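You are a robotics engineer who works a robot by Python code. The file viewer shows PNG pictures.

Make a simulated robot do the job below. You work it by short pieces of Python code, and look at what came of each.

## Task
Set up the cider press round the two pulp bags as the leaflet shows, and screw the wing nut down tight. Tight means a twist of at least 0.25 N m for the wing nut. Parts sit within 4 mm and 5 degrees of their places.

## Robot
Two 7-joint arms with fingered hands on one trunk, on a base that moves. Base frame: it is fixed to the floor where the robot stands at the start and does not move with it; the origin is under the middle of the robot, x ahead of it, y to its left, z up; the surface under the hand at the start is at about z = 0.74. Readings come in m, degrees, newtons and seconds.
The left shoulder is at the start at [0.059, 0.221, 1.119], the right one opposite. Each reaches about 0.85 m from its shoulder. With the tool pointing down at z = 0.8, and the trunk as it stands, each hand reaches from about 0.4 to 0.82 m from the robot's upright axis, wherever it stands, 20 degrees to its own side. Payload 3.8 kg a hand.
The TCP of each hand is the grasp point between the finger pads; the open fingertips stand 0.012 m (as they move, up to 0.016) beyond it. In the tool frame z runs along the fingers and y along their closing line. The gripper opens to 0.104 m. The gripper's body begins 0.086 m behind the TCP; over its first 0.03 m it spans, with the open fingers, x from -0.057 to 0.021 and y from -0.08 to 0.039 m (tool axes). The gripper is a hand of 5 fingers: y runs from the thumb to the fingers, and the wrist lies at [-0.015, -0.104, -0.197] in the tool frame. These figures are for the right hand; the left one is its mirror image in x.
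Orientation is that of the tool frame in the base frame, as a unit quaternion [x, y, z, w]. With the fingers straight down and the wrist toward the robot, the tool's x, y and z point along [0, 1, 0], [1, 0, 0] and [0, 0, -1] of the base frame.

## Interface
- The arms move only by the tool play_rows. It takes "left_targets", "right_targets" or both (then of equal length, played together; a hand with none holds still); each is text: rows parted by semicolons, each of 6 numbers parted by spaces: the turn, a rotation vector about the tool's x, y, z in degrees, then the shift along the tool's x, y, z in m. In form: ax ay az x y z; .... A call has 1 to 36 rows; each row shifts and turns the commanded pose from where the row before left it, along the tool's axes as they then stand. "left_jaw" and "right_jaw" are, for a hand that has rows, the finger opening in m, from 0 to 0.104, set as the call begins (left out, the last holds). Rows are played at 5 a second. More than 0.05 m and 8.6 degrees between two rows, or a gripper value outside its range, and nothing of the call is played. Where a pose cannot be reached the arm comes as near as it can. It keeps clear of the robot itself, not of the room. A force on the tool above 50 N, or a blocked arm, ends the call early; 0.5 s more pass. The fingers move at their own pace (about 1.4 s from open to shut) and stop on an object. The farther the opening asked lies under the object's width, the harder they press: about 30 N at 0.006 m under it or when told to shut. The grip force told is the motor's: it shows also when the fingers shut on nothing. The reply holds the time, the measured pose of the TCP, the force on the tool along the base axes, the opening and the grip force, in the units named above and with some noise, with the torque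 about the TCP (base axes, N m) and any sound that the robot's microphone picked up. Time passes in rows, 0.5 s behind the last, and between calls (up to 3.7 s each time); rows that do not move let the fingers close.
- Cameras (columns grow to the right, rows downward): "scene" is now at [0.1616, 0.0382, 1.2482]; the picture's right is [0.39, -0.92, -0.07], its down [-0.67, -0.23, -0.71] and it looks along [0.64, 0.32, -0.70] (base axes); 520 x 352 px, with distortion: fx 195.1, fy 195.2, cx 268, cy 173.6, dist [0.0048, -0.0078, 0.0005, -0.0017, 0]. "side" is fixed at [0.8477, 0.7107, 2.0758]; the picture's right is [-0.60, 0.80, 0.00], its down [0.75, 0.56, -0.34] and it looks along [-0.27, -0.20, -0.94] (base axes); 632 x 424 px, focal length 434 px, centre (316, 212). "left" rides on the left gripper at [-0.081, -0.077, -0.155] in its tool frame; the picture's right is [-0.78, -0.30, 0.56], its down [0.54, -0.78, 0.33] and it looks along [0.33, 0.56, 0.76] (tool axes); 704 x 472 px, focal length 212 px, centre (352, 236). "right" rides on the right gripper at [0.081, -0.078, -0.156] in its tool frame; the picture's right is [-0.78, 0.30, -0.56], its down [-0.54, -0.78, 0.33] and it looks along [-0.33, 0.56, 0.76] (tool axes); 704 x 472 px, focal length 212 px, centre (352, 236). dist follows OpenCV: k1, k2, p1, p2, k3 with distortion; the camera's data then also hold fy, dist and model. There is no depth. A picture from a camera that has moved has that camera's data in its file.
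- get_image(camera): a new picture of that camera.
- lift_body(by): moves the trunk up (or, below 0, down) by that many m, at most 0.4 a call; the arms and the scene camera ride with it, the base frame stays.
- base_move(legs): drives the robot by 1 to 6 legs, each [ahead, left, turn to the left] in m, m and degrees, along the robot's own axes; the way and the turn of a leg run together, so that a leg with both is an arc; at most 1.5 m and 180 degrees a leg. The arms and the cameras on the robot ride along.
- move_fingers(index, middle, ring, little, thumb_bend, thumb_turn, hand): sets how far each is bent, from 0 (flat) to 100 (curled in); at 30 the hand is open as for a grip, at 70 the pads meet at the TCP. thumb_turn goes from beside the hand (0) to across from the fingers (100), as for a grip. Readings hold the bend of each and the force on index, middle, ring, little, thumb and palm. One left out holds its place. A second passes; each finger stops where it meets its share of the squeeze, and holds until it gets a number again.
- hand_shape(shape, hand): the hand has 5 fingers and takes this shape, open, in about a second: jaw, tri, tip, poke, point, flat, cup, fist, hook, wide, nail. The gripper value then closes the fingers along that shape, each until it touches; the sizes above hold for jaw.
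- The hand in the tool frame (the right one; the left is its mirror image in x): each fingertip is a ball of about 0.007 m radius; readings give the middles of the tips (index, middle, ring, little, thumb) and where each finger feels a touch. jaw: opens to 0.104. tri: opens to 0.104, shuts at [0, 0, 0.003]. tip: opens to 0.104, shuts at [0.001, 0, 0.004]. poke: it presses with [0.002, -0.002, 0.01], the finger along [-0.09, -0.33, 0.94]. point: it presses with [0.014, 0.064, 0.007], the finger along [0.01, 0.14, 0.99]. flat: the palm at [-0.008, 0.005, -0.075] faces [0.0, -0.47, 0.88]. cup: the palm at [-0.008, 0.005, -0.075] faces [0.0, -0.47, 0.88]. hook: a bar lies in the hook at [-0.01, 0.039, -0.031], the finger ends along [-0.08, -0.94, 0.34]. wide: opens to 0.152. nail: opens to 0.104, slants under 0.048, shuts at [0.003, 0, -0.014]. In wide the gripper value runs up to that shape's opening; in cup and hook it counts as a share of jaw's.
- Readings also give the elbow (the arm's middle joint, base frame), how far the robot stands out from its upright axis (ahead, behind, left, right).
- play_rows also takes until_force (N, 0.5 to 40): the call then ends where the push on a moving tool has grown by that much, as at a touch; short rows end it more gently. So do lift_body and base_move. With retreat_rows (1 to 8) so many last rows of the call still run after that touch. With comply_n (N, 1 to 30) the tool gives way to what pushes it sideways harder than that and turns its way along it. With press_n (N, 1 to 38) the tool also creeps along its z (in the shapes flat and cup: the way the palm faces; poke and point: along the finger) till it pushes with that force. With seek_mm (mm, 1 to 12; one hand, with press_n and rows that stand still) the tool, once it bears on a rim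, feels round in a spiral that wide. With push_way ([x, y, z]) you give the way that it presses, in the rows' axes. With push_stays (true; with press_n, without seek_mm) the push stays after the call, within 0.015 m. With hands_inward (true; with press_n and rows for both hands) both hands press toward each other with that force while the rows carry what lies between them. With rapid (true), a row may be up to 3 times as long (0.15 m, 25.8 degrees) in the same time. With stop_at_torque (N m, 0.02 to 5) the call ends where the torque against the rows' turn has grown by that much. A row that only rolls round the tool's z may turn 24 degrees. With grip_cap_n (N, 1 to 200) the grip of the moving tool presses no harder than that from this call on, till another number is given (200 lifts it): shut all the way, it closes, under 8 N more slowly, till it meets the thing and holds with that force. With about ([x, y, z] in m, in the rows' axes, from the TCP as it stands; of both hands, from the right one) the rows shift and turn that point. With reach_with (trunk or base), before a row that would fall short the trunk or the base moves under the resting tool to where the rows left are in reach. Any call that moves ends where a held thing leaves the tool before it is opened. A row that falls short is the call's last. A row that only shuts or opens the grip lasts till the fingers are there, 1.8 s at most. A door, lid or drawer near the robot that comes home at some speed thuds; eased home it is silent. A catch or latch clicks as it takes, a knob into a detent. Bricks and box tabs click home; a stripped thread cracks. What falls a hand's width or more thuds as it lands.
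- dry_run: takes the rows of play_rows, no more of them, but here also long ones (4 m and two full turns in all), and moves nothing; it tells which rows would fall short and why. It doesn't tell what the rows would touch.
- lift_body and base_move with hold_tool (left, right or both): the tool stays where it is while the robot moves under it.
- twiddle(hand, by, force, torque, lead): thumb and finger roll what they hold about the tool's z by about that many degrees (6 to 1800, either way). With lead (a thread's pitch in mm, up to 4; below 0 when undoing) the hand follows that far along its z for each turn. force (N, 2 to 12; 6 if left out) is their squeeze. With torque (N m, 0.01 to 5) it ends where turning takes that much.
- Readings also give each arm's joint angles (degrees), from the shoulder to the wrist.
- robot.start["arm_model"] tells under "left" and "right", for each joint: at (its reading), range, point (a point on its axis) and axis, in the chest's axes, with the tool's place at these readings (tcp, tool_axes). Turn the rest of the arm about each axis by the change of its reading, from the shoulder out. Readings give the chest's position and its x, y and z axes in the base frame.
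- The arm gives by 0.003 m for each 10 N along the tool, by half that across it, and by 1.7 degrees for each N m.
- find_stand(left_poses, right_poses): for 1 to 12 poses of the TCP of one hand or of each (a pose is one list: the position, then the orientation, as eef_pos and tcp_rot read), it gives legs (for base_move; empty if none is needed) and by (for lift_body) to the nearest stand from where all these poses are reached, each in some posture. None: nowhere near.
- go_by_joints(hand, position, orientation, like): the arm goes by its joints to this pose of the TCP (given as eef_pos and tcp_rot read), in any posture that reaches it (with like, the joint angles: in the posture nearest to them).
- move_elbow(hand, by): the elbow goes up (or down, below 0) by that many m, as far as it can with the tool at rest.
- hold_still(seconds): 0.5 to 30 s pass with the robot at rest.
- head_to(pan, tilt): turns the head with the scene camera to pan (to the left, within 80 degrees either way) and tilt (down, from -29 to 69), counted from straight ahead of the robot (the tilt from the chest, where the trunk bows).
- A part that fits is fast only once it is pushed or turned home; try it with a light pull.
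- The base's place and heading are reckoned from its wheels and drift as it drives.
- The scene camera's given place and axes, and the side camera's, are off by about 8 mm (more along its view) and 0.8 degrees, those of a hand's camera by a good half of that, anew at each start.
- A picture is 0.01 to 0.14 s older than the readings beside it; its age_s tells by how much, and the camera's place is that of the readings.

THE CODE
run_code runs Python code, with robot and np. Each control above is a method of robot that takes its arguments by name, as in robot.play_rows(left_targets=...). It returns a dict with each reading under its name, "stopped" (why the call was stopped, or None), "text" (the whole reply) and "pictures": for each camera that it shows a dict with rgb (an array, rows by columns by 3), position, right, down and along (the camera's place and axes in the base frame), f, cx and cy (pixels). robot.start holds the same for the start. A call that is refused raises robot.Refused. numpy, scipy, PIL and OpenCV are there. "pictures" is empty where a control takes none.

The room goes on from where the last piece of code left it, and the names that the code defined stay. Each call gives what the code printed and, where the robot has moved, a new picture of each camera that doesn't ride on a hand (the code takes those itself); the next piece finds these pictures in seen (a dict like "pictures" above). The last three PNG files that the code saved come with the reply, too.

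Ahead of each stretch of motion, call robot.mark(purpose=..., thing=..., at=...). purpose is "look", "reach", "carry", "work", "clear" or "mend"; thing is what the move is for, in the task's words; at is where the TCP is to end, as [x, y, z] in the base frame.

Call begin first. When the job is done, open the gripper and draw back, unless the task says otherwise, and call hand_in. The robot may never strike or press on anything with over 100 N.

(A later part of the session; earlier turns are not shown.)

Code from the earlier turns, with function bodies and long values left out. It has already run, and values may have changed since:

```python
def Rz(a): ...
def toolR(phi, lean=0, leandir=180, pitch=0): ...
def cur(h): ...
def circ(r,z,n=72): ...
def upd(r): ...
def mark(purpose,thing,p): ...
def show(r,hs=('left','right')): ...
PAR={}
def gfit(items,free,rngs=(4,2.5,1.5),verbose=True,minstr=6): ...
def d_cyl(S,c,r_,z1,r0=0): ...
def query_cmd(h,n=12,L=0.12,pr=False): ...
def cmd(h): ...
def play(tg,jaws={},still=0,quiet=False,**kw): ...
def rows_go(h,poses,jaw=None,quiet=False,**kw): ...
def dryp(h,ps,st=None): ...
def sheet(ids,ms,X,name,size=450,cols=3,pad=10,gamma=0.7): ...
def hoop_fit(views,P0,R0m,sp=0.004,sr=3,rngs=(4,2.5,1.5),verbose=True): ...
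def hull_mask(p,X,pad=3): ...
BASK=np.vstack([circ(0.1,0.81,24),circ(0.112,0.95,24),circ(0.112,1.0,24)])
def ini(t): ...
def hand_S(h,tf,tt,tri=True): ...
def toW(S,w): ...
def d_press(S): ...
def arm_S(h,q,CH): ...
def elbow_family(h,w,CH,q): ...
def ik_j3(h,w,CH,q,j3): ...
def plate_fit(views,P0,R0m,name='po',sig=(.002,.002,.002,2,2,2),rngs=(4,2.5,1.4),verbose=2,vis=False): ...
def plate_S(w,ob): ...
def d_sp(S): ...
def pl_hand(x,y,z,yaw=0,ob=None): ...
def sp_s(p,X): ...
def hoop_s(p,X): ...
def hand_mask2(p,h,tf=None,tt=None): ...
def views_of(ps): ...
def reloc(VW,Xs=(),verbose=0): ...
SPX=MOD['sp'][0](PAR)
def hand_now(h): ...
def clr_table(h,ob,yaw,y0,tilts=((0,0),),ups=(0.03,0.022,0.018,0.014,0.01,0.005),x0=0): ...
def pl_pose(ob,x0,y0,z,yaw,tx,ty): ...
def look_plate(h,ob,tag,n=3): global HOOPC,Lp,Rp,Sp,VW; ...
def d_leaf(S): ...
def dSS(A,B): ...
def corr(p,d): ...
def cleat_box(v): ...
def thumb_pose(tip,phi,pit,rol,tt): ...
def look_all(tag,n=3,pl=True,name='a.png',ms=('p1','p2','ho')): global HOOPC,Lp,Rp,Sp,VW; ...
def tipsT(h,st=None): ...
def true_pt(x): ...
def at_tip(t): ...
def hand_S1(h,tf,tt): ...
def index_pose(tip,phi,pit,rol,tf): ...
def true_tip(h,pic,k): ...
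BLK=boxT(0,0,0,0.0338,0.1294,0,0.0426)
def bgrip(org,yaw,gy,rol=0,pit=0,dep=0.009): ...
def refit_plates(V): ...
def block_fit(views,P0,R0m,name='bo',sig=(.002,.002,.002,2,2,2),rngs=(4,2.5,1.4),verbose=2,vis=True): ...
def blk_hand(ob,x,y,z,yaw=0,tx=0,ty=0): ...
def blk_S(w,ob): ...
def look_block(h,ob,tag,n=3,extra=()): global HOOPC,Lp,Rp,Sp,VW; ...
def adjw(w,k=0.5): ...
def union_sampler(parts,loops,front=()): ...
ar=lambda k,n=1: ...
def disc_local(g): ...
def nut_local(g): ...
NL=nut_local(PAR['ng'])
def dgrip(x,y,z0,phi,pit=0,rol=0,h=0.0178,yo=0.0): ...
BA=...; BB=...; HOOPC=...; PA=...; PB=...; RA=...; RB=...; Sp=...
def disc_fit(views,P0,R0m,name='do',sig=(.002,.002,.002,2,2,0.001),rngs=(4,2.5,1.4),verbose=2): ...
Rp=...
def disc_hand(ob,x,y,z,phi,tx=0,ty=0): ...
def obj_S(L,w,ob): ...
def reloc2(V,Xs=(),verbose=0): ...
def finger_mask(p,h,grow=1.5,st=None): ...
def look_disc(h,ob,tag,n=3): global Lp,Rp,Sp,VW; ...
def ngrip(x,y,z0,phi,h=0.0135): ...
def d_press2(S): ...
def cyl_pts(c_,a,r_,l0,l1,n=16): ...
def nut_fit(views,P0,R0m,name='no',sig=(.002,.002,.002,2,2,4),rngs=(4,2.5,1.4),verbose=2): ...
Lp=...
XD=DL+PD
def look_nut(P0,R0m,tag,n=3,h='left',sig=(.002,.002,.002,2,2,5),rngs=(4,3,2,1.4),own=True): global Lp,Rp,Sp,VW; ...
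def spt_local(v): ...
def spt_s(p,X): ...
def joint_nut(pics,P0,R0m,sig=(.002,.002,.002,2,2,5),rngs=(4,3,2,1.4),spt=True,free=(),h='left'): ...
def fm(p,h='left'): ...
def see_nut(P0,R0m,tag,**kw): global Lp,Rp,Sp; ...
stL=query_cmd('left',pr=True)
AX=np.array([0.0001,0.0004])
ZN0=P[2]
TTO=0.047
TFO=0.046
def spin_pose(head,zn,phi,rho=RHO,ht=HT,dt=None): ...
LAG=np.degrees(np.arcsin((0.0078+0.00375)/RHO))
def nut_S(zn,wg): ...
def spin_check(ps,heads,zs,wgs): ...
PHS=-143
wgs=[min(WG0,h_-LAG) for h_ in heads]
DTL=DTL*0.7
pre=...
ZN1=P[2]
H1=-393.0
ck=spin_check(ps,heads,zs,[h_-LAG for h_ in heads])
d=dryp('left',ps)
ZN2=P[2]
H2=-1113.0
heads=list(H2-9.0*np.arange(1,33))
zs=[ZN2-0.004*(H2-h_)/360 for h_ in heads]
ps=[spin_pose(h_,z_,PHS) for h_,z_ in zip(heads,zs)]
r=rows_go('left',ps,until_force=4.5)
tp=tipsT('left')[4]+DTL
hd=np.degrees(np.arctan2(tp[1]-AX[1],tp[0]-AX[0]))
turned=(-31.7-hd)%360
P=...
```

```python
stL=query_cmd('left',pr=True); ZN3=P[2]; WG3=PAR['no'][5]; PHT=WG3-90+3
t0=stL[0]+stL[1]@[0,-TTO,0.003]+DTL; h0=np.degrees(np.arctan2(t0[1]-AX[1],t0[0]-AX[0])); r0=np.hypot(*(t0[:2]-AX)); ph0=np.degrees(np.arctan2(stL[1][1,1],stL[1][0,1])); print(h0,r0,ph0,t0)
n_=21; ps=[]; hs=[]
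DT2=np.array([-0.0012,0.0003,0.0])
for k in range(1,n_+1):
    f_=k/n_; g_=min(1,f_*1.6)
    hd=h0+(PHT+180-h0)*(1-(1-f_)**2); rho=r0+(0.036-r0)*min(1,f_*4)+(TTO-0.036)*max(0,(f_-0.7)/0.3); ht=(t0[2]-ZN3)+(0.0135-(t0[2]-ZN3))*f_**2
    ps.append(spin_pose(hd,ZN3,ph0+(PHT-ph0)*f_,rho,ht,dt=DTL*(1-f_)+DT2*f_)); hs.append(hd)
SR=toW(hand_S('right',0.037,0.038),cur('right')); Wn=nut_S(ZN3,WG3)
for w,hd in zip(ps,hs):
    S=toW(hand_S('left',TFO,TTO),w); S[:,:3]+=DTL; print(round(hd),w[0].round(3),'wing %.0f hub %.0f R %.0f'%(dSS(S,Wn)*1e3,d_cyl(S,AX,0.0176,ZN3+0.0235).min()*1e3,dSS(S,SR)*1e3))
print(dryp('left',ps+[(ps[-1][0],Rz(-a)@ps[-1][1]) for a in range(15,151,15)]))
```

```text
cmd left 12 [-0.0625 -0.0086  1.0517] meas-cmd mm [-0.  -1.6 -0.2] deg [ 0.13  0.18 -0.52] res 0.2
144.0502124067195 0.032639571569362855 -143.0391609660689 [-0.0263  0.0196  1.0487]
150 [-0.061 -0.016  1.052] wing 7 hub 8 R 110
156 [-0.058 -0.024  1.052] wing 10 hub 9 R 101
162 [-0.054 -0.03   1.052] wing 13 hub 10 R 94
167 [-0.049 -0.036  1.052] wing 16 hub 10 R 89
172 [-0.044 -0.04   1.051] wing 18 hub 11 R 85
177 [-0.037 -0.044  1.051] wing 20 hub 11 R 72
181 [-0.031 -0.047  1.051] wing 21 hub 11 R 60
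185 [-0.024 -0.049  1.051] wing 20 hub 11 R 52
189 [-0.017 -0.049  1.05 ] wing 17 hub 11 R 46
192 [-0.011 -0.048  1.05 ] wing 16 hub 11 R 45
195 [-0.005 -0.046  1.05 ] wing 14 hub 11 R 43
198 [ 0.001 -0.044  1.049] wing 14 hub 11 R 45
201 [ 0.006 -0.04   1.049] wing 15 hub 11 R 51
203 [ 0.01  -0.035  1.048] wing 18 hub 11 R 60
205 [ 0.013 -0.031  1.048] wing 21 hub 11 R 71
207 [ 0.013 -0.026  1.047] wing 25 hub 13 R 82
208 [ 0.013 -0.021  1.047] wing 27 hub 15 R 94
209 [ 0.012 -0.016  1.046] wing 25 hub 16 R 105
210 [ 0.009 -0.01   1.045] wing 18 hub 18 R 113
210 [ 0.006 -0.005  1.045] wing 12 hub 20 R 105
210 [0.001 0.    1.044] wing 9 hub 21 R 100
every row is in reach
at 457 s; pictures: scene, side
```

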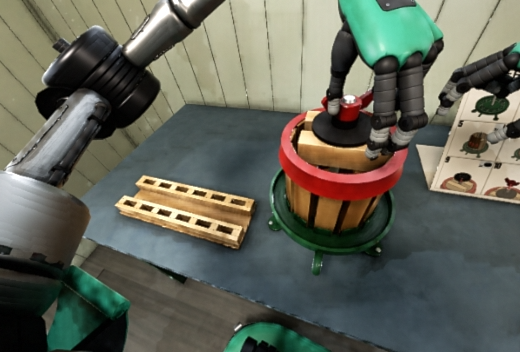

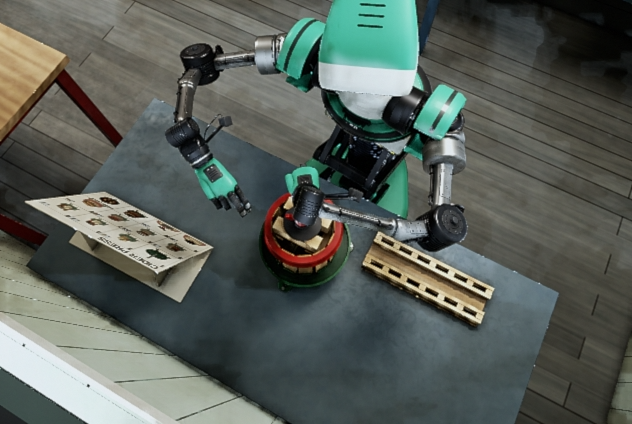

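```python
mark('reach','wing nut',ps[-1][0])
r=rows_go('left',ps)
P,Rm=see_nut(np.r_[AX,ZN3],Rz(WG3),'tight pre',spt=False,sig=(.001,.001,.001,0.5,0.5,5),rngs=(4,3,2,1.4))
a_,b_=true_tip('left',Lp,cur('left')[0]); print(a_,b_)
want=np.r_[AX,ZN3+0.0135+0.0035]-toolR(PHT)@[-0.0004,-0.0007,0]; er=b_-want; print('error',er)
if not r['stopped'] and np.linalg.norm(er)<0.005 and np.linalg.norm(r['left_contact_force'])<2.5:
    w=(cmd('left')[0]-er*0.7,cmd('left')[1])
    r=play({'left':[w]},{'left':0.0},grip_cap_n=30)
    print(r['left_fingertips'],r.get('left_touch'))
```

```text
left T [-0.     -0.0004  1.0428] phi 30.4 z [-0.002  0.001 -1.   ] F [-0.2  0.1  0.5] M [0.   0.02 0.04] w 0.0802 g 0.1
   q [141.4, 24.9, -98.9, 108.3, 91.2, -102.7, 112.1] ff [0.0, 0.0, 0.0, 0.1, 0.1, 0.1] bend [40.0, 40.0, 95.0, 96.0, 39.0, 99.0] elbow [-0.153  0.285  1.241]
t 461.8 | left joints allow a turn about the tool's z of: [220.0, -100.0]
   err mm [-1.3 -0.5 -1.1] deg [0.06 0.09 0.09]
nut underside [-0.0004 -0.0001  1.0277] axis [0.0059 0.0011 1.    ] wings 119.1 []
[-0.     -0.0004  1.0428] [-0.0008  0.0005  1.0419]
error [-0.0013 -0.0006 -0.0026]
left T [0.0028 0.0007 1.0446] phi 30.3 z [-0.002  0.004 -1.   ] F [-1.2  0.4 -0.8] M [ 0.01 -0.01  0.02] w 0.0711 g 0.1
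   q [141.8, 24.8, -99.8, 108.1, 91.4, -101.8, 111.6] ff [0.0, 0.1, 0.1, 0.1, 0.1, 0.0] bend [42.0, 44.0, 95.0, 96.0, 42.0, 99.0] elbow [-0.152  0.284  1.246]
t 462.4 | left joints allow a turn about the tool's z of: [220.0, -100.0]
   err mm [ 0.6  0.1 -1.1] deg [ 0.22  0.12 -0.01]
[[-0.0083, 0.0437, 0.004], [0.0091, 0.0398, 0.0039], [0.0245, -0.0066, -0.056], [0.0362, -0.0083, -0.0615], [-0.001, -0.043, 0.0032]] None
at 463 s; pictures: scene, side, a.png
```

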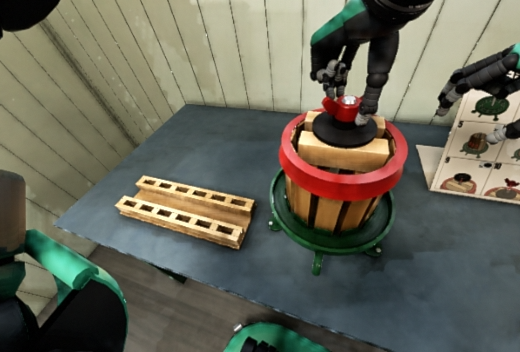

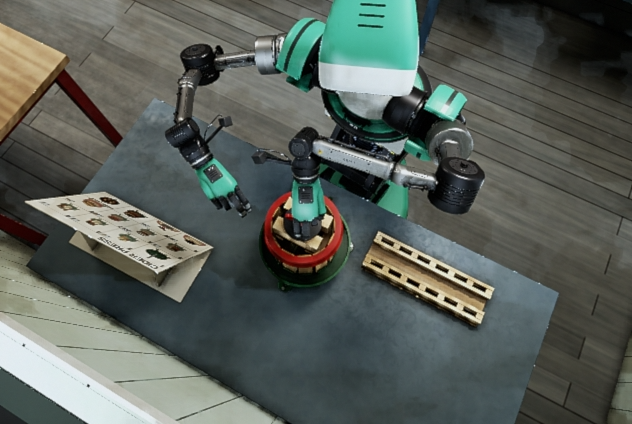

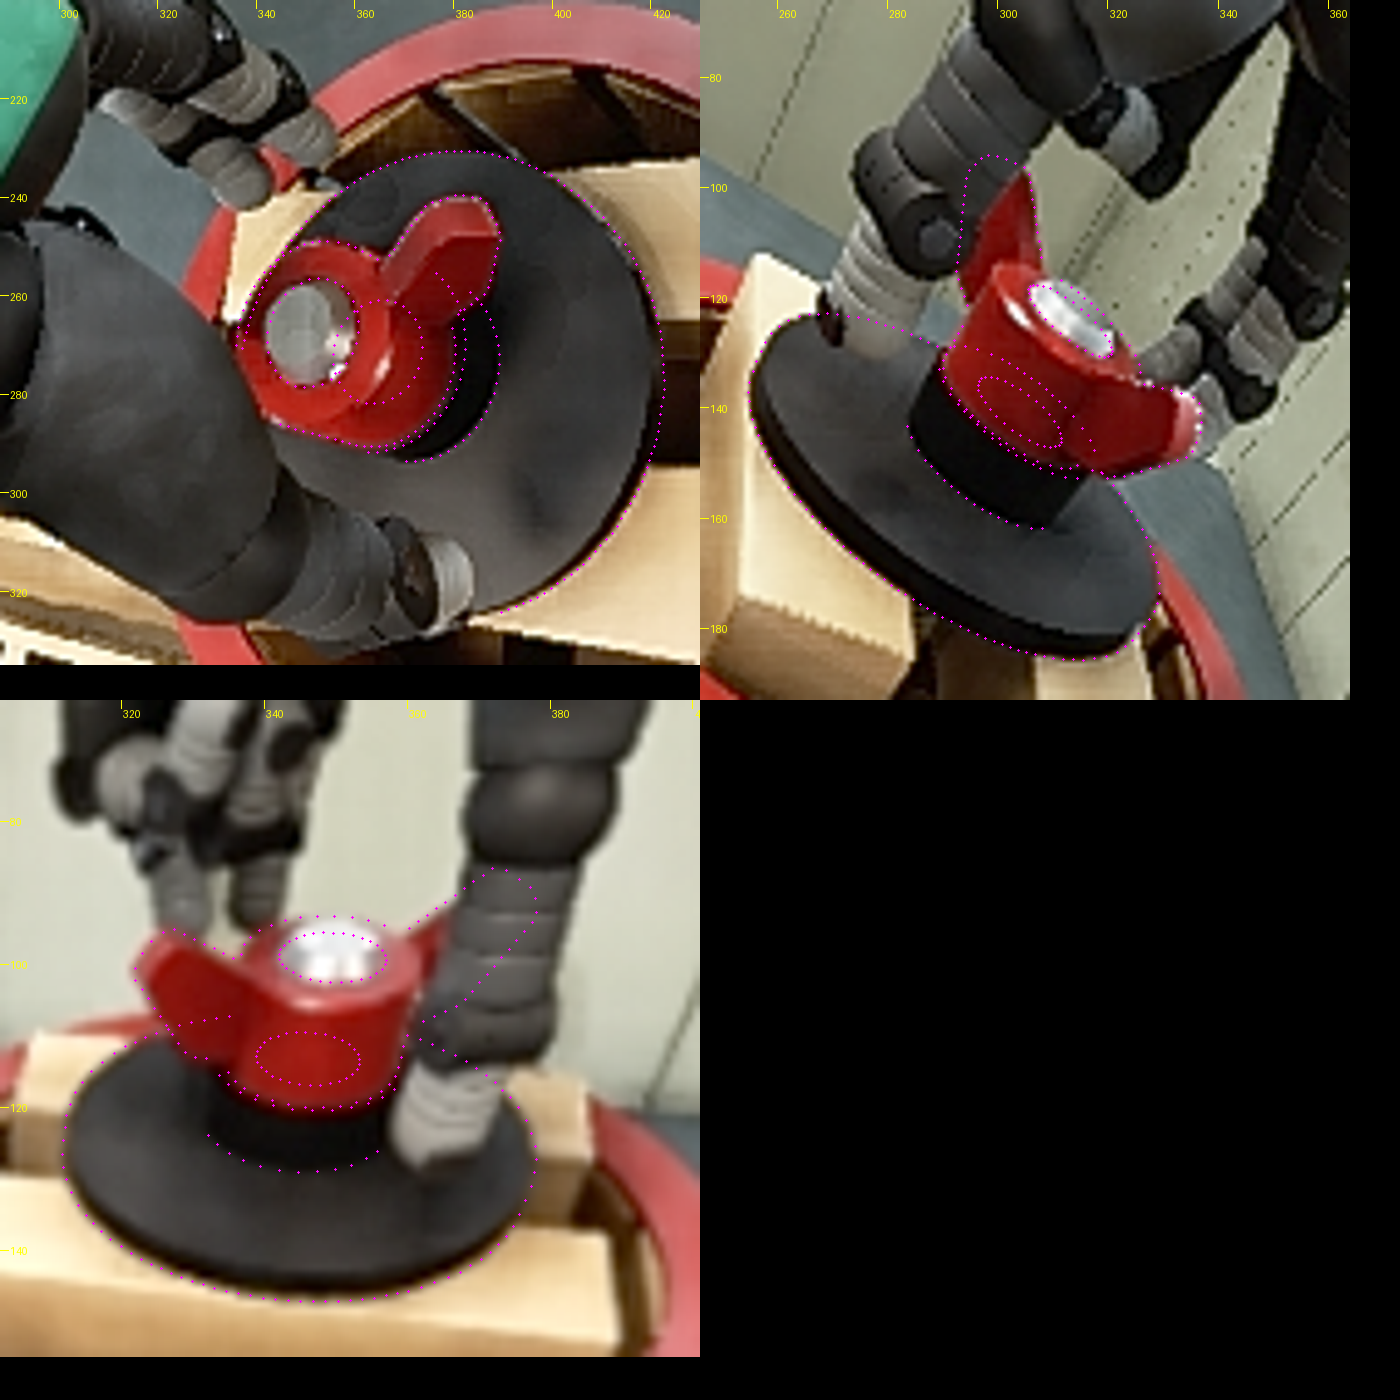

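```python
r=upd(robot.hold_still(seconds=0.5)); show(r,('left',)); print(r['left_fingertips'],r.get('left_touch'))
print(r['text'][:1500])
```

```text
left T [0.0028 0.0008 1.045 ] phi 30.3 z [-0.002  0.004 -1.   ] F [ 1.4  1.5 -0.1] M [0.02 0.01 0.01] w 0.0273 g 21.1
   q [141.9, 25.0, -99.7, 108.2, 91.4, -102.0, 111.6] ff [2.6, 1.0, 0.1, 0.0, 2.4, 0.0] bend [60.0, 62.0, 95.0, 96.0, 56.0, 100.0] elbow [-0.155  0.286  1.244]
t 464.2 | 
[[-0.0087, 0.0193, 0.0058], [0.009, 0.0181, 0.0034], [0.0245, -0.0066, -0.056], [0.0362, -0.0083, -0.0615], [-0.0004, -0.0258, 0.003]] [[-0.0066, 0.0138, 0.0048], [0.0059, 0.0127, 0.0045], None, None, [-0.0007, -0.0203, 0.0025]]
time_s: 464.2
left_eef_pos: [0.5918, 0.4646, 1.045]
left_tcp_rot: [0.428, 0.904, 0.001, -0.002]
left_contact_force: [1.1, 1.7, -0.1]
left_mean force: [0.73, 0.58, 0.24]
left_moment: [0.02, 0.01, 0.01]
left_gripper_width: 0.0273
left_grip_force: 21.1
left_shape: tri
left_bend: [60.0, 62.0, 95.0, 96.0, 56.0, 100.0]
left_finger forces: [2.6, 1.0, 0.1, 0.0, 2.4, 0.0]
left_fingertips: [[-0.0087, 0.0193, 0.0058], [0.009, 0.0181, 0.0034], [0.0245, -0.0066, -0.056], [0.0362, -0.0083, -0.0615], [-0.0004, -0.0258, 0.003]]
left_touch: [[-0.0066, 0.0138, 0.0048], [0.0059, 0.0127, 0.0045], -, -, [-0.0007, -0.0203, 0.0025]]
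left_joint angles: [141.9, 25.0, -99.7, 108.2, 91.4, -102.0, 111.6]
left_elbow: [0.3913, 0.7216, 1.2442]
right_eef_pos: [0.65, 0.2972, 1.0147]
right_tcp_rot: [0.129, 0.979, 0.155, 0.02]
right_contact_force: [-1.1, -0.7, 0.0]
right_mean force: [-0.42, 0.1, 0.13]
right_moment: [-0.02, -0.01, 0.0]
right_gripper_width: 0.0611
right_grip_force: 0.1
right_shape: tri
right_bend: [46.0, 47.0, 95.0, 96.0, 47.0, 100.0]
right_finger forces: [0.0, 0.1, 0.1, 0.0, 0.1, 0.0]
right_fingertips: [[0.0085, 0.0374, 0.0033], [-0.0087, 0.0375, 0.0041], [-0.0254, -0.0067, -0.0561], [-0.0357, -0.008, -0.0623], [0.0002, -0.0386, 0.0021]]
right_joint angles: [84.0, 59.1, -50.4, 105.6, 111.8, -65.4, -28.6]
right_elbow: [0.3937, -0.0585, 1.037]
trunk travel left (down, up): [-0.16, 0.297]
robot x, y, heading: [0.1222, 0.3846, 4.3]
stands out: [0.579, 0.378, 0.377, 0.537]
chest position: [0.1581, 0
at 464 s; pictures: scene, side
```

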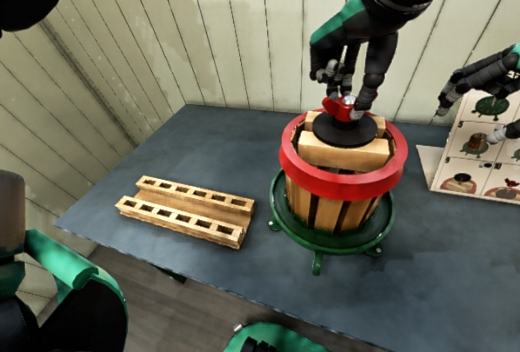

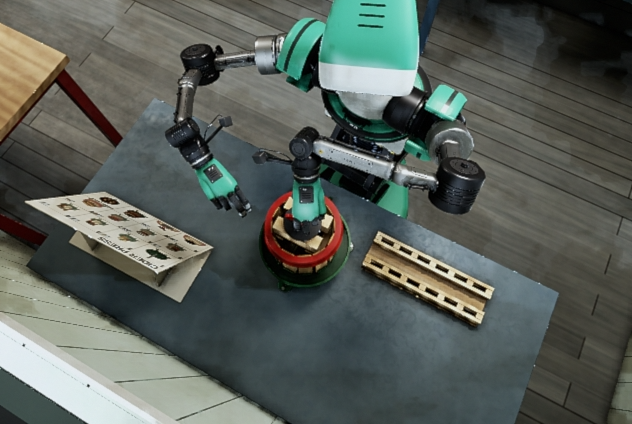

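```python
stL=cmd('left'); R0=stL[1]; cen=stL[0]+R0@[-0.0002,-0.0022,0]
def twist_pose(a,off=(-0.0003,-0.001,0)): R_=Rz(-a)@R0; return cen-R_@np.array(off)-[0,0,0.004*a/360*0.5],R_
ps=[twist_pose(0),twist_pose(0)]+[twist_pose(a) for a in np.arange(3,100,3)]
mark('work','wing nut',ps[-1][0])
r=rows_go('left',ps,stop_at_torque=0.33)
print(r['left_fingertips'],r.get('left_touch'),r['left_moment'])
ph=np.degrees(np.arctan2(cur('left')[1][1,1],cur('left')[1][0,1]))
P,Rm=see_nut(np.r_[AX,ZN3],Rz(119+(ph-30.3)*0.7),'tight1',spt=False,sig=(.001,.001,.001,0.5,0.5,15),rngs=(8,6,4,3,2,1.4),free=['d1'])
```

```text
STOPPED: stopped in row 12 (left hand): the torque grew by the amount asked; the commanded pose is now the measured one
left T [ 0.0007 -0.      1.0445] phi 5.8 z [ 0.     0.017 -1.   ] F [ 1.8 -0.1  0.3] M [ 0.06 -0.1   0.26] w 0.0209 g 29.4
   q [139.1, 33.8, -96.0, 115.4, 85.8, -91.6, 90.0] ff [12.9, 17.9, 0.1, 0.1, 29.0, 0.0] bend [61.0, 63.0, 100.0, 100.0, 58.0, 100.0] elbow [-0.158  0.327  1.224]
t 468.5 | left joints allow a turn about the tool's z of: [190.0, -120.0] / stopped in row 12 (left hand): the torque grew by the amount asked; the commanded pose is now the measured one
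[[-0.0095, 0.0186, 0.0035], [0.0108, 0.0167, 0.0039], [0.0247, -0.0057, -0.0647], [0.0371, -0.0047, -0.0715], [0.0001, -0.0224, 0.0027]] [[-0.0066, 0.015, 0.0036], [0.0088, 0.014, 0.0053], None, None, [-0.0001, -0.0178, 0.0033]] [0.08, -0.09, 0.26]
nut underside [0.0001 0.0003 1.0273] axis [0.0045 0.0016 1.    ] wings 100.8 [('d1', array([ 0.0011,  0.0004,  1.0171,  0.1187,  0.208 , -0.    ]))]
at 469 s; pictures: scene, side, a.png
```

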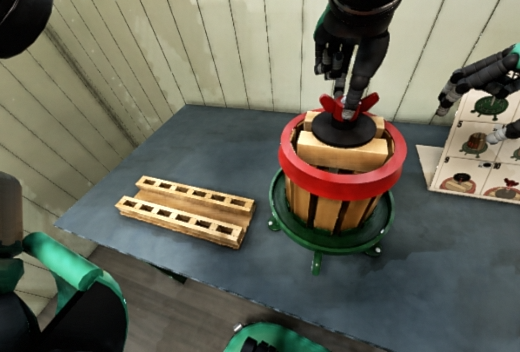

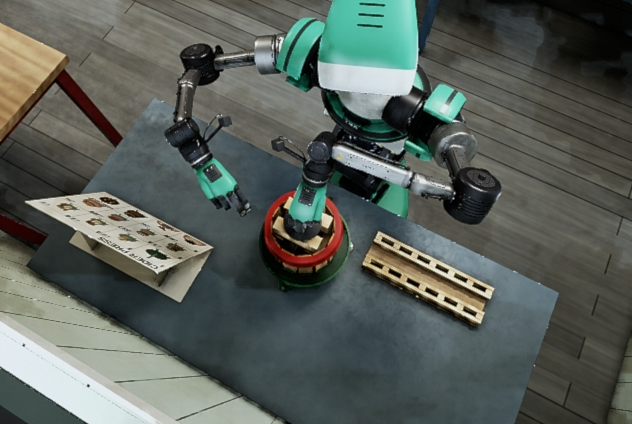

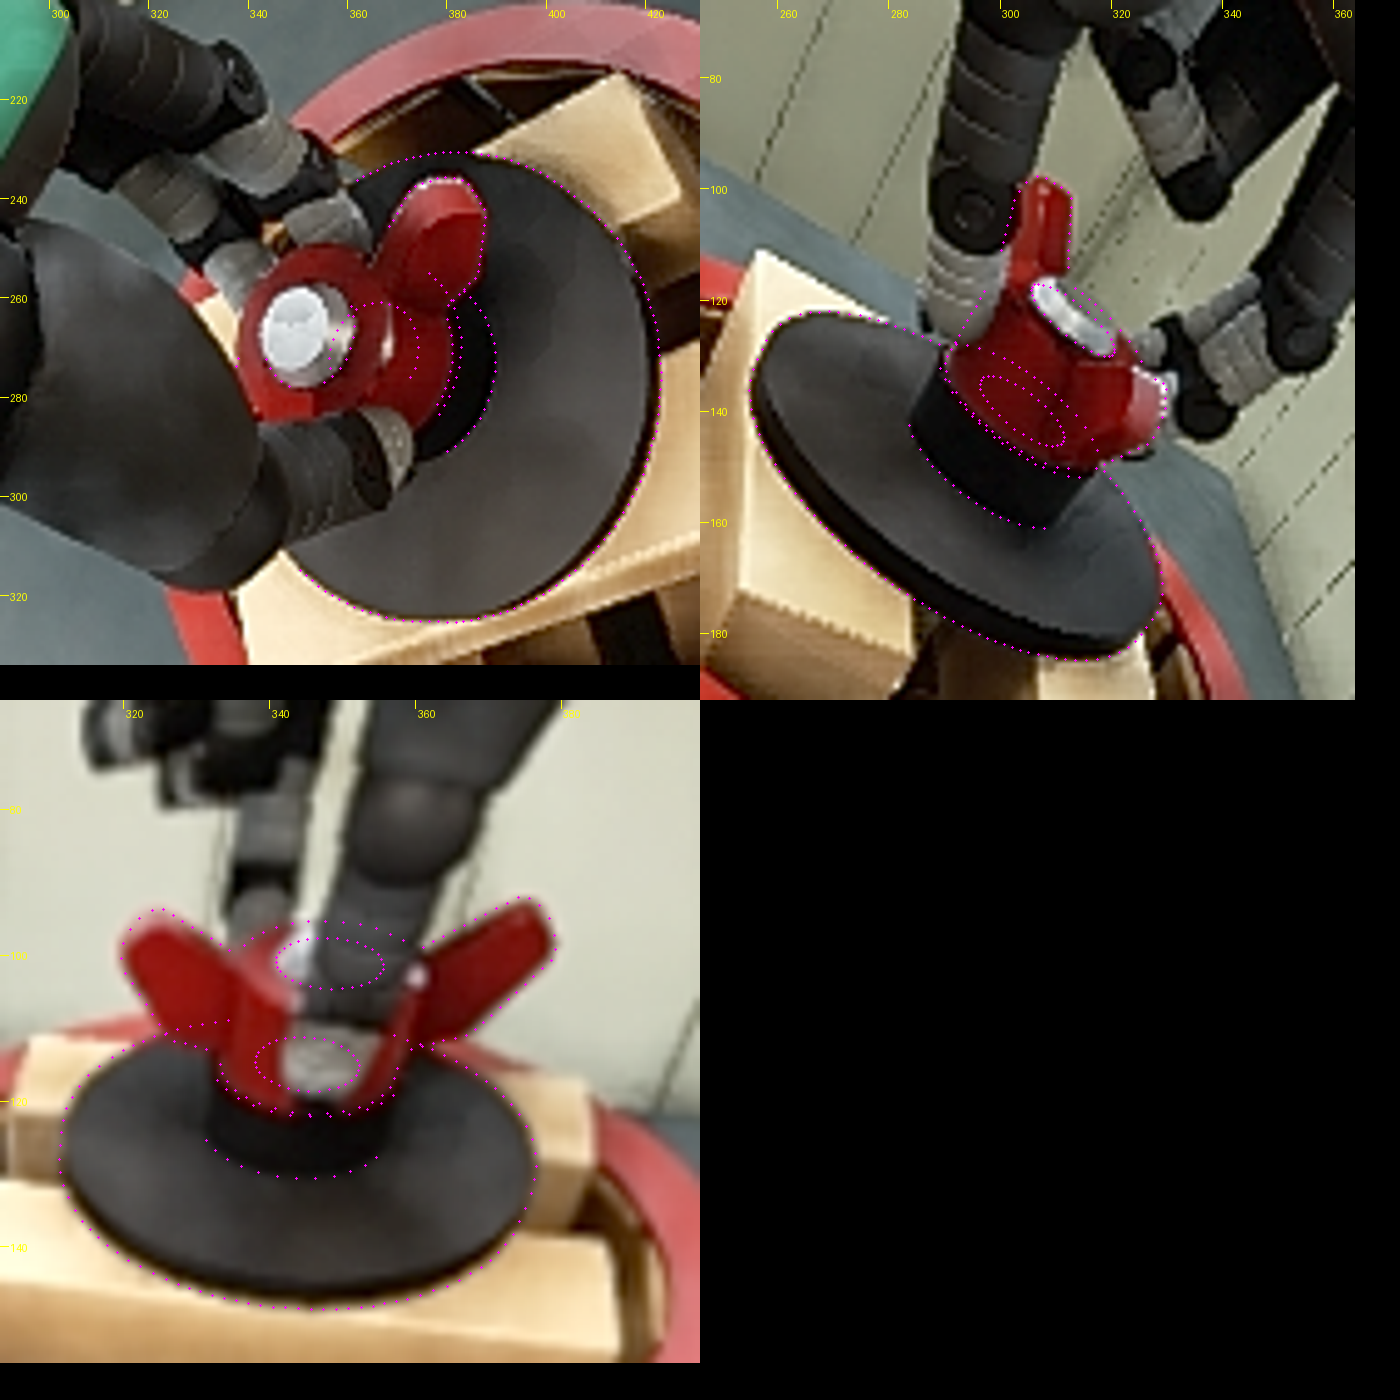

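```python
stL=query_cmd('left',pr=True); R0=stL[1]; cen=stL[0]+R0@[-0.0003,-0.001,0]
ps=[twist_pose(a) for a in (2,4,5.5,7)]
r=play({'left':ps},still=1,stop_at_torque=0.2)
print(r['left_fingertips'],r['left_moment'],r.get('left_mean force'))
P,Rm=see_nut(np.r_[AX,ZN3],Rz(96.5),'tight2',spt=False,sig=(.001,.001,.001,0.5,0.5,10),rngs=(5,4,3,2,1.4),free=['d1'])
```

```text
cmd left 12 [0.0013 0.0013 1.0448] meas-cmd mm [-0.5 -1.3 -0.3] deg [ 0.45 -0.    0.27] res 0.16
STOPPED: stopped in row 4 (left hand): the torque grew by the amount asked; the commanded pose is now the measured one
left T [0.0015 0.0004 1.0457] phi 1.0 z [ 0.001  0.011 -1.   ] F [-0.1 -3.   0.7] M [ 0.03 -0.05  0.37] w 0.0211 g 30.2
   q [138.1, 35.8, -95.1, 116.5, 85.1, -89.2, 85.2] ff [14.3, 17.7, 0.0, 0.0, 29.9, 0.0] bend [61.0, 63.0, 100.0, 100.0, 58.0, 100.0] elbow [-0.16   0.337  1.217]
t 470.1 | left joints allow a turn about the tool's z of: [190.0, -130.0] / stopped in row 4 (left hand): the torque grew by the amount asked; the commanded pose is now the measured one
[[-0.0095, 0.0186, 0.0035], [0.0109, 0.0163, 0.0042], [0.0247, -0.0057, -0.0647], [0.0371, -0.0047, -0.0715], [-0.001, -0.0231, 0.0025]] [0.04, -0.04, 0.37] None
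nut underside [-0.0001  0.0002  1.0275] axis [0.0039 0.0023 1.    ] wings 98.9 [('d1', array([ 0.0011,  0.0004,  1.0171,  0.1256,  0.1543, -0.    ]))]
at 470 s; pictures: scene, side, a.png
```

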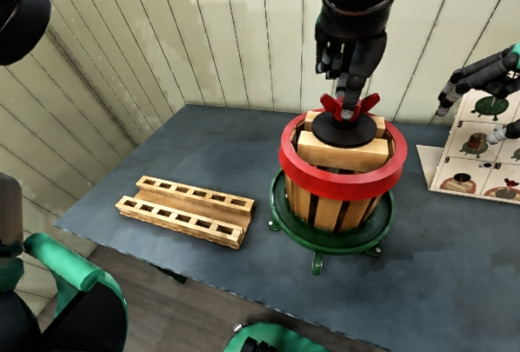

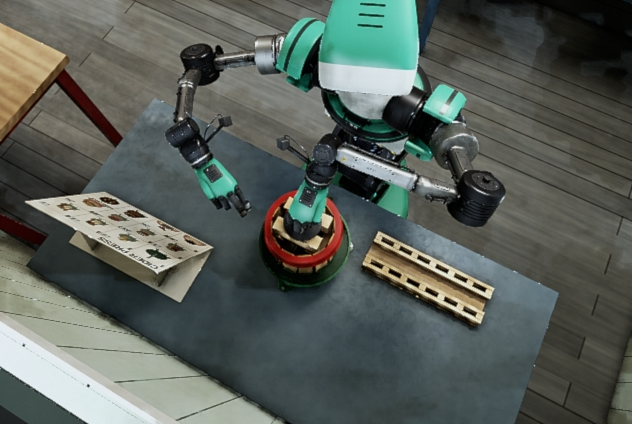

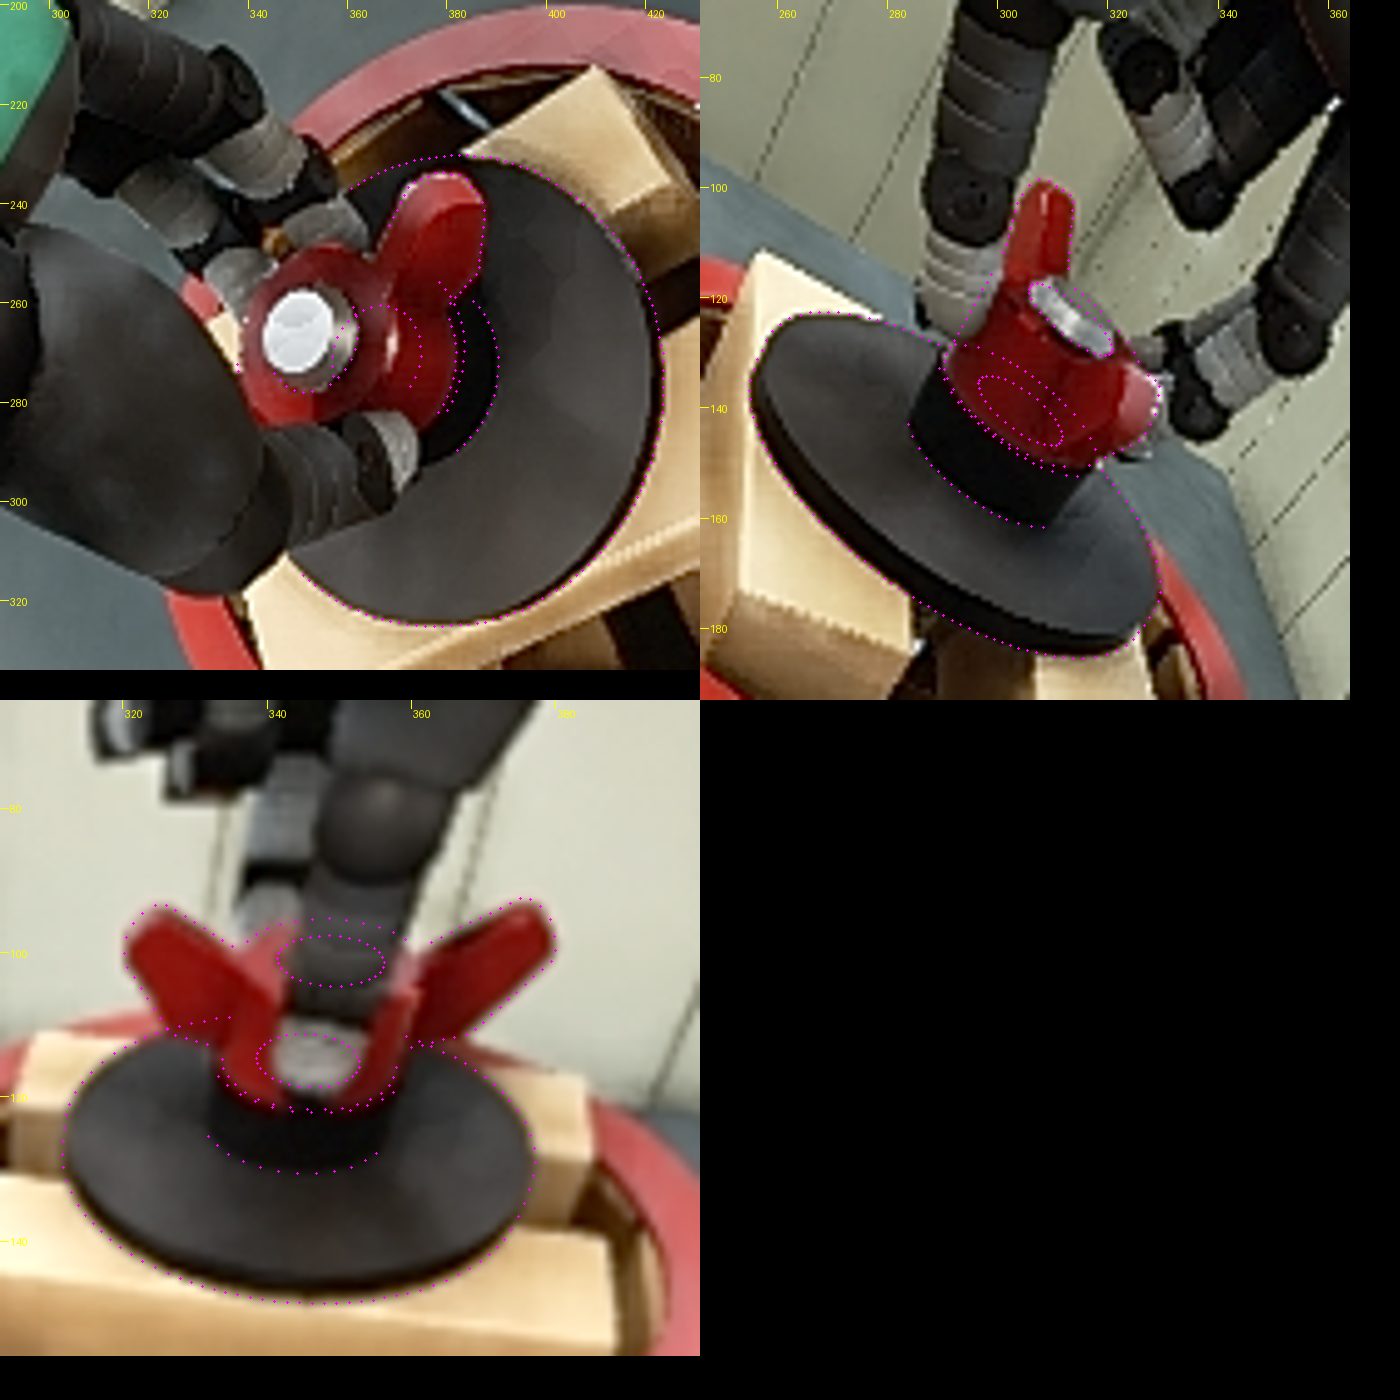

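```python
stL=query_cmd('left',pr=True)
ps1=[stL,stL,(stL[0]+[0,0,0.008],stL[1]),(stL[0]+[0,0,0.03],stL[1]),(stL[0]+[-0.002,0.004,0.058],stL[1])]
Wn=nut_S(1.0274,98.9)
print([round(dSS(toW(hand_S('left',0.037,0.038),w),Wn)*1e3) for w in ps1])
mark('clear','wing nut',ps1[-1][0])
r=rows_go('left',ps1,jaw=0.062)
P,Rm=see_nut(np.r_[AX,ZN3],Rz(98.9),'final up',spt=False,sig=(.001,.001,.001,0.5,0.5,10),rngs=(5,4,3,2,1.4),free=['d1'])
Xn=NL@Rm.T+P; V=[fm(v) for v in(Lp,Rp,Sp)]
V=[hull_mask(hull_mask(v,Xn,2),XD,2) for v in V]
for v in V:
    q=hull_mask(hull_mask(v,BA,2),BB,2)
    try: gfit([(hull_mask(v,BASK),['rim','tab','leaf'])],[v['key']],rngs=(2.5,1.5),verbose=0)
    except ValueError: print('no base seen',v['cam'])
    print(v['cam'],PAR[v['key']].round(4))
Ph,Rh=hoop_fit([hull_mask(hull_mask(v,BA,2),BB,2) for v in V],np.r_[HOOPC,0.9828],np.eye(3),sr=0.5,rngs=(3,2,1.3),verbose=True)
PA,RA=block_fit([V[0],V[1],V[2]],PA,RA,name='b1',sig=(.002,.002,.001,1,1,2),rngs=(3,2,1.4)); BA=BLK@RA.T+PA
PB,RB=block_fit([hull_mask(v,BA,1) for v in V],PB,RB,name='b2',sig=(.002,.002,.001,1,1,2),rngs=(3,2,1.4)); BB=BLK@RB.T+PB
sheet([Lp,Rp,Sp],['p1','p2','b1','b2','ho'],np.vstack([circ(0.09,0.983),SPX]),'b.png',size=700,cols=2,pad=15,gamma=0.6)
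```

```text
cmd left 12 [0.0012 0.0009 1.0448] meas-cmd mm [ 0.4 -0.6  0.9] deg [-0.06 -0.07  0.49] res 0.1
[14, 14, 20, 30, 46]
left T [-0.0013  0.0037  1.1002] phi 0.2 z [ 0.001  0.014 -1.   ] F [0.1 0.2 0.4] M [ 0.01 -0.    0.  ] w 0.0613 g 0.1
   q [141.2, 35.1, -90.2, 110.6, 90.1, -93.7, 79.1] ff [0.0, 0.1, 0.0, 0.0, 0.0, 0.0] bend [46.0, 46.0, 95.0, 96.0, 47.0, 100.0] elbow [-0.166  0.332  1.233]
t 472.9 | left joints allow a turn about the tool's z of: [160.0, -100.0]
   err mm [-0.5 -1.2 -2.6] deg [ 0.1  -0.07 -0.25]
nut underside [-0.0002  0.0003  1.0275] axis [0.0047 0.0036 1.    ] wings 98.8 [('d1', array([ 0.0011,  0.0003,  1.0171,  0.1066,  0.0708, -0.    ]))]
left [-0.0001  0.0012  0.0002 -0.0002  0.0021  0.0013]
right [ 0.0011  0.0006 -0.0006 -0.0011 -0.0016  0.0034]
scene [-0.0006  0.0004  0.0002  0.0006  0.0008  0.0011]
ho [ 0.0007  0.0005  0.9829 -0.1506 -0.0591] sd [0.0001 0.0001 0.0001 0.0959 0.096 ]
  left final up [('ho', 410, 0.32)]
  right final up [('ho', 279, 0.15)]
  scene final up [('ho', 215, 0.22)]
b1 [-0.0316 -0.0005  0.9795  0.1842 -0.4341  0.6447] sd [0.0001 0.0002 0.0002 0.1973 0.2459 0.124 ]
  left final up [('b1', 128, 0.12)]
  right final up [('b1', 95, 0.14)]
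  scene final up [('b1', 80, 0.39)]
b2 [ 0.0305  0.0002  0.9793  0.0822 -0.4108  0.3201] sd [0.0004 0.0002 0.0004 0.3601 0.5743 0.3435]
  left final up [('b2', 60, 0.13)]
  right final up [('b2', 45, 0.14)]
  scene final up [('b2', 26, 0.17)]
at 473 s; pictures: scene, side, a.png, b.png
```

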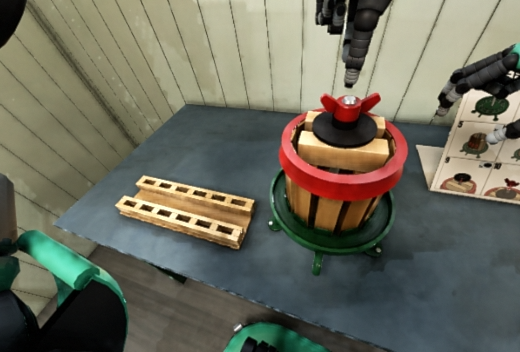

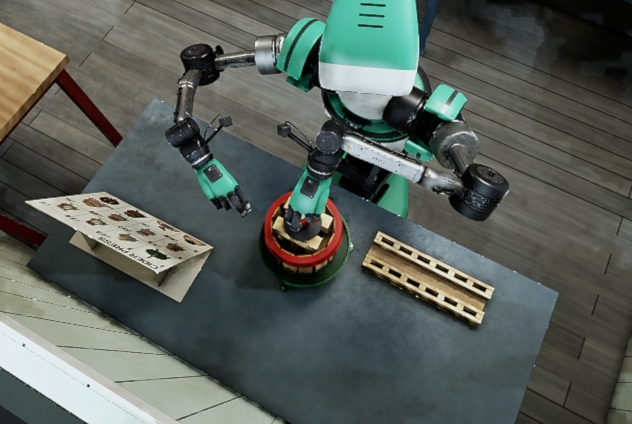

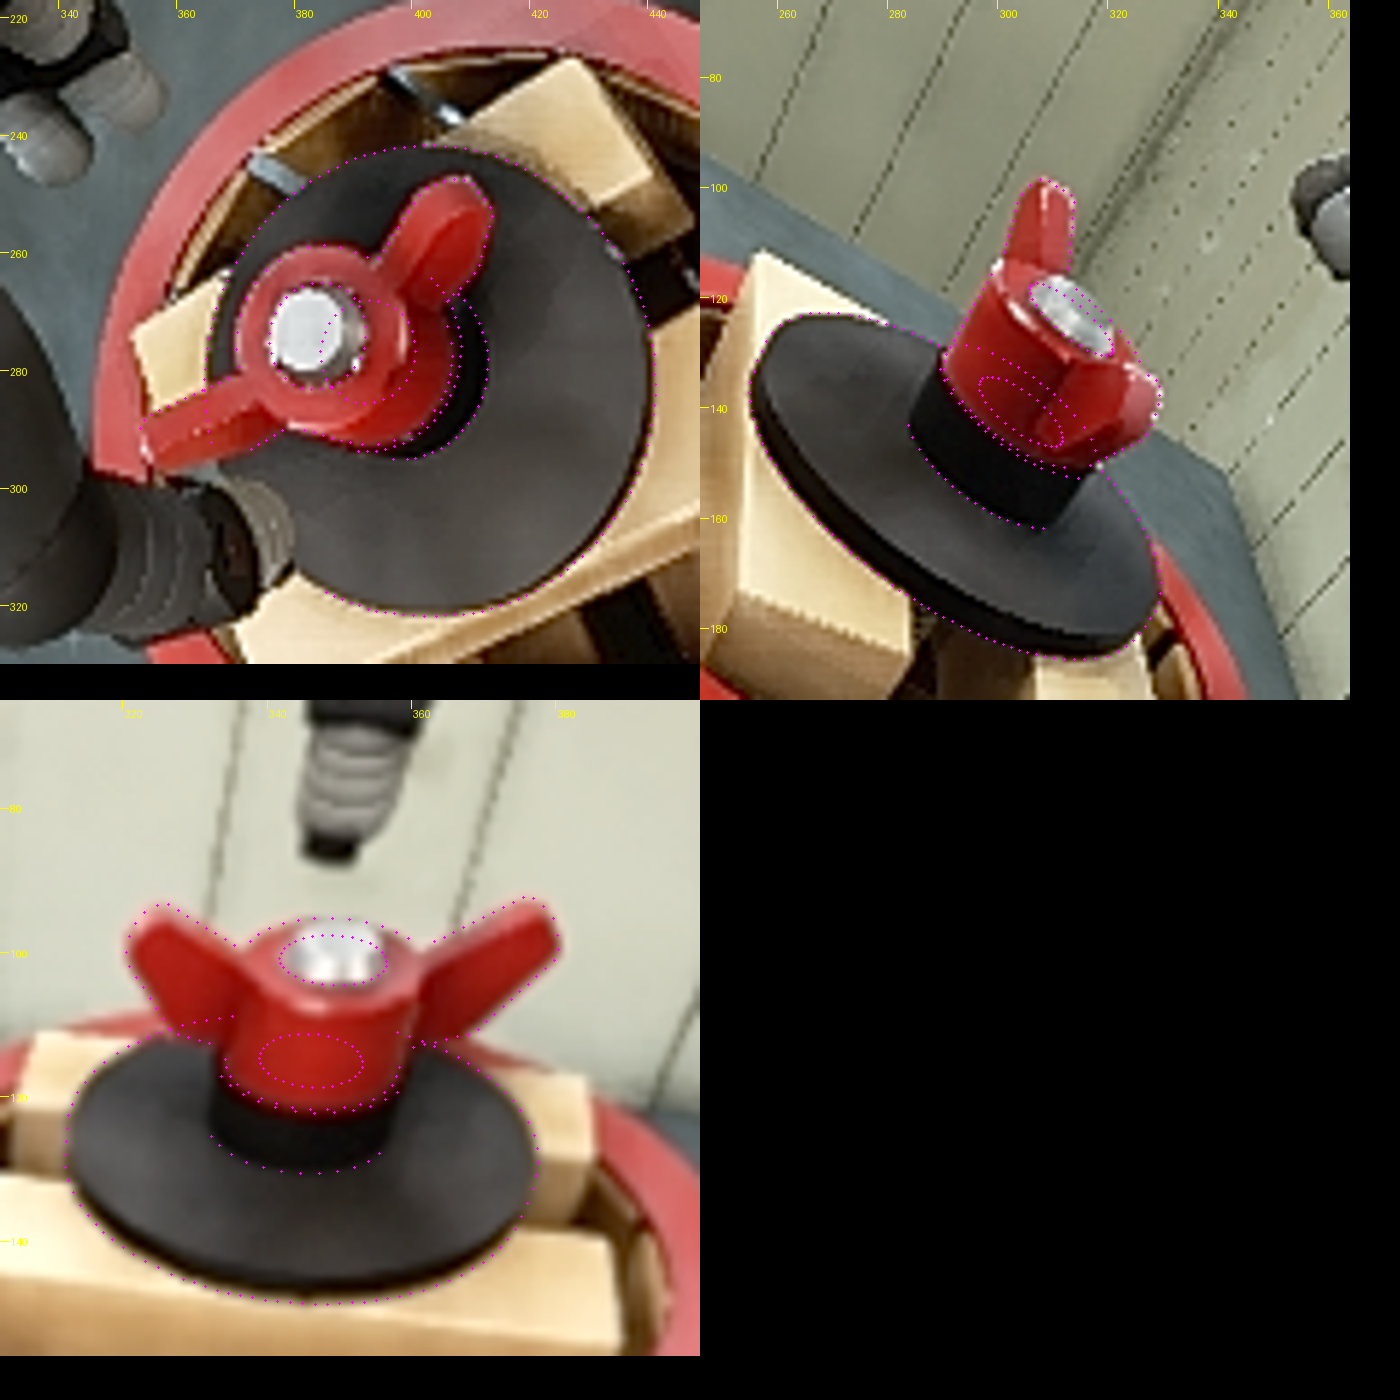

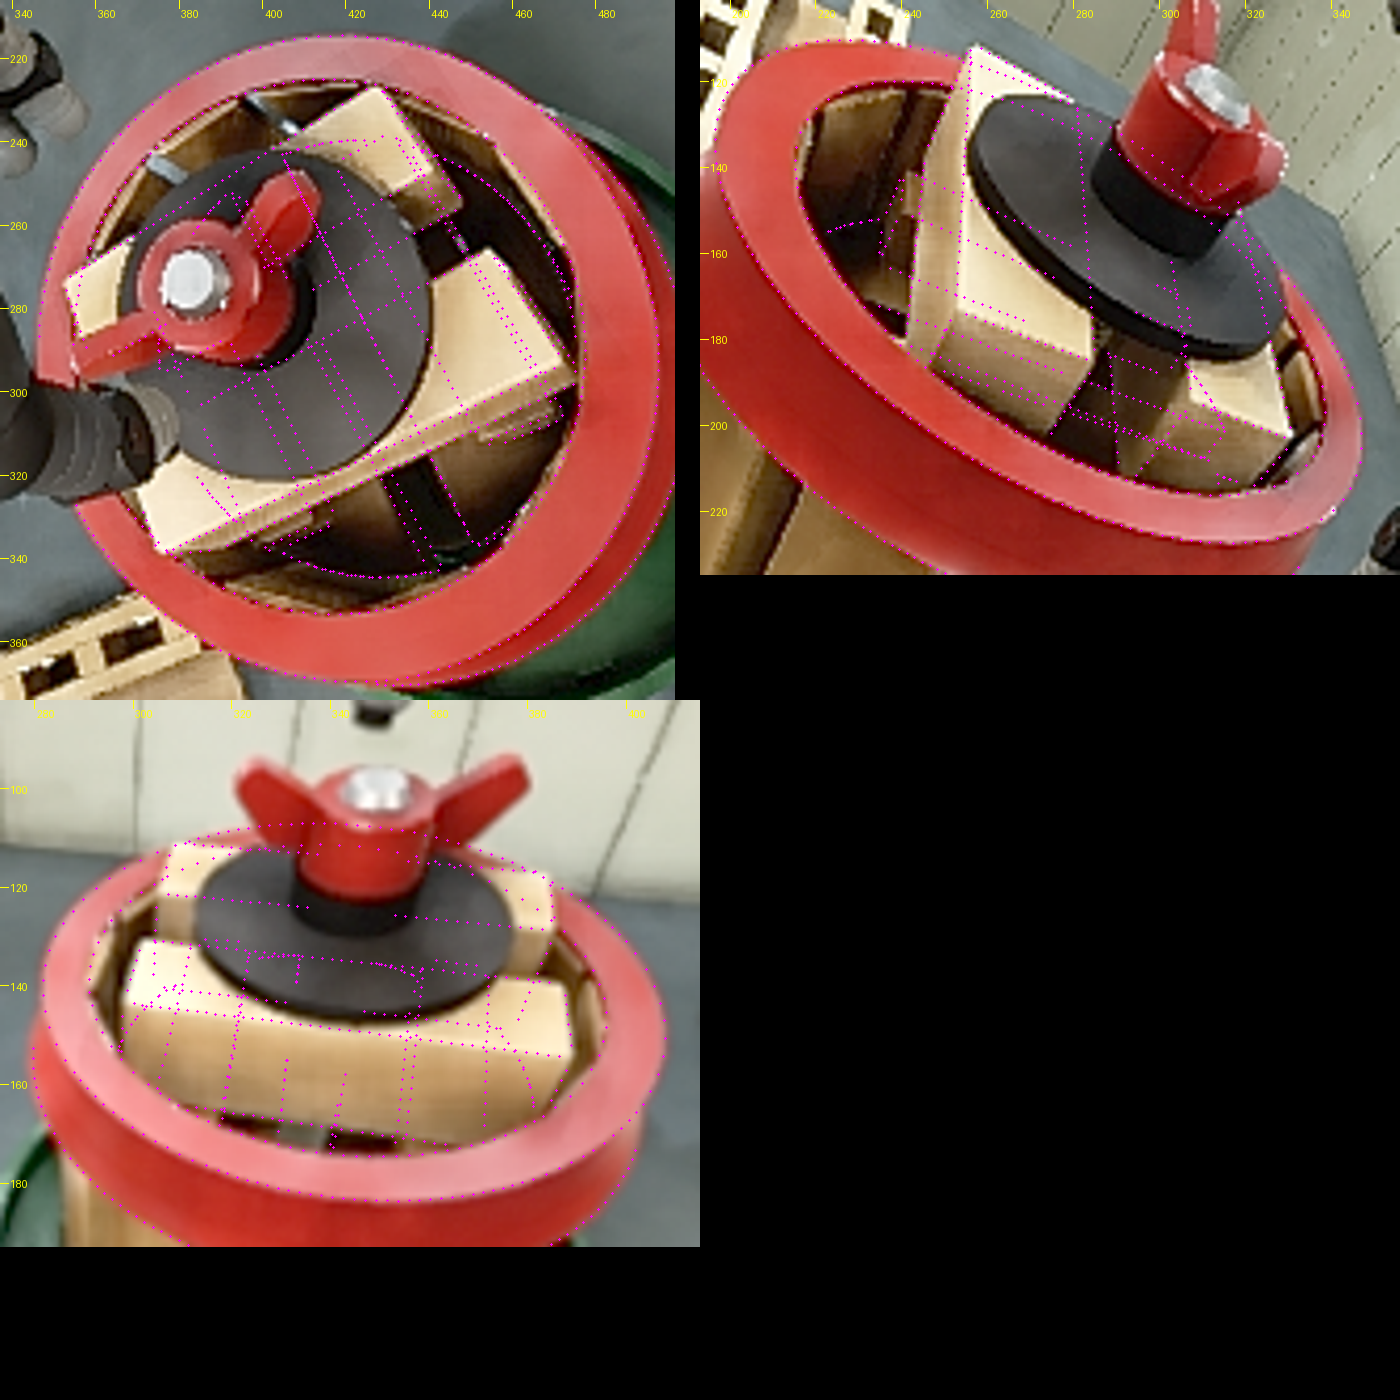

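```python
print(cmd('left'), cmd('right'))
```

```text
(array([-0.0008,  0.0049,  1.1028]), array([[-0.0086,  1.    , -0.0003],
       [ 0.9999,  0.0086,  0.0124],
       [ 0.0124, -0.0002, -0.9999]])) (array([ 0.035, -0.175,  1.015]), array([[-0.9135,  0.3868,  0.1257],
       [ 0.4067,  0.8688,  0.2823],
       [ 0.    ,  0.309 , -0.9511]]))
at 473 s; pictures: none, as the robot has not moved
```

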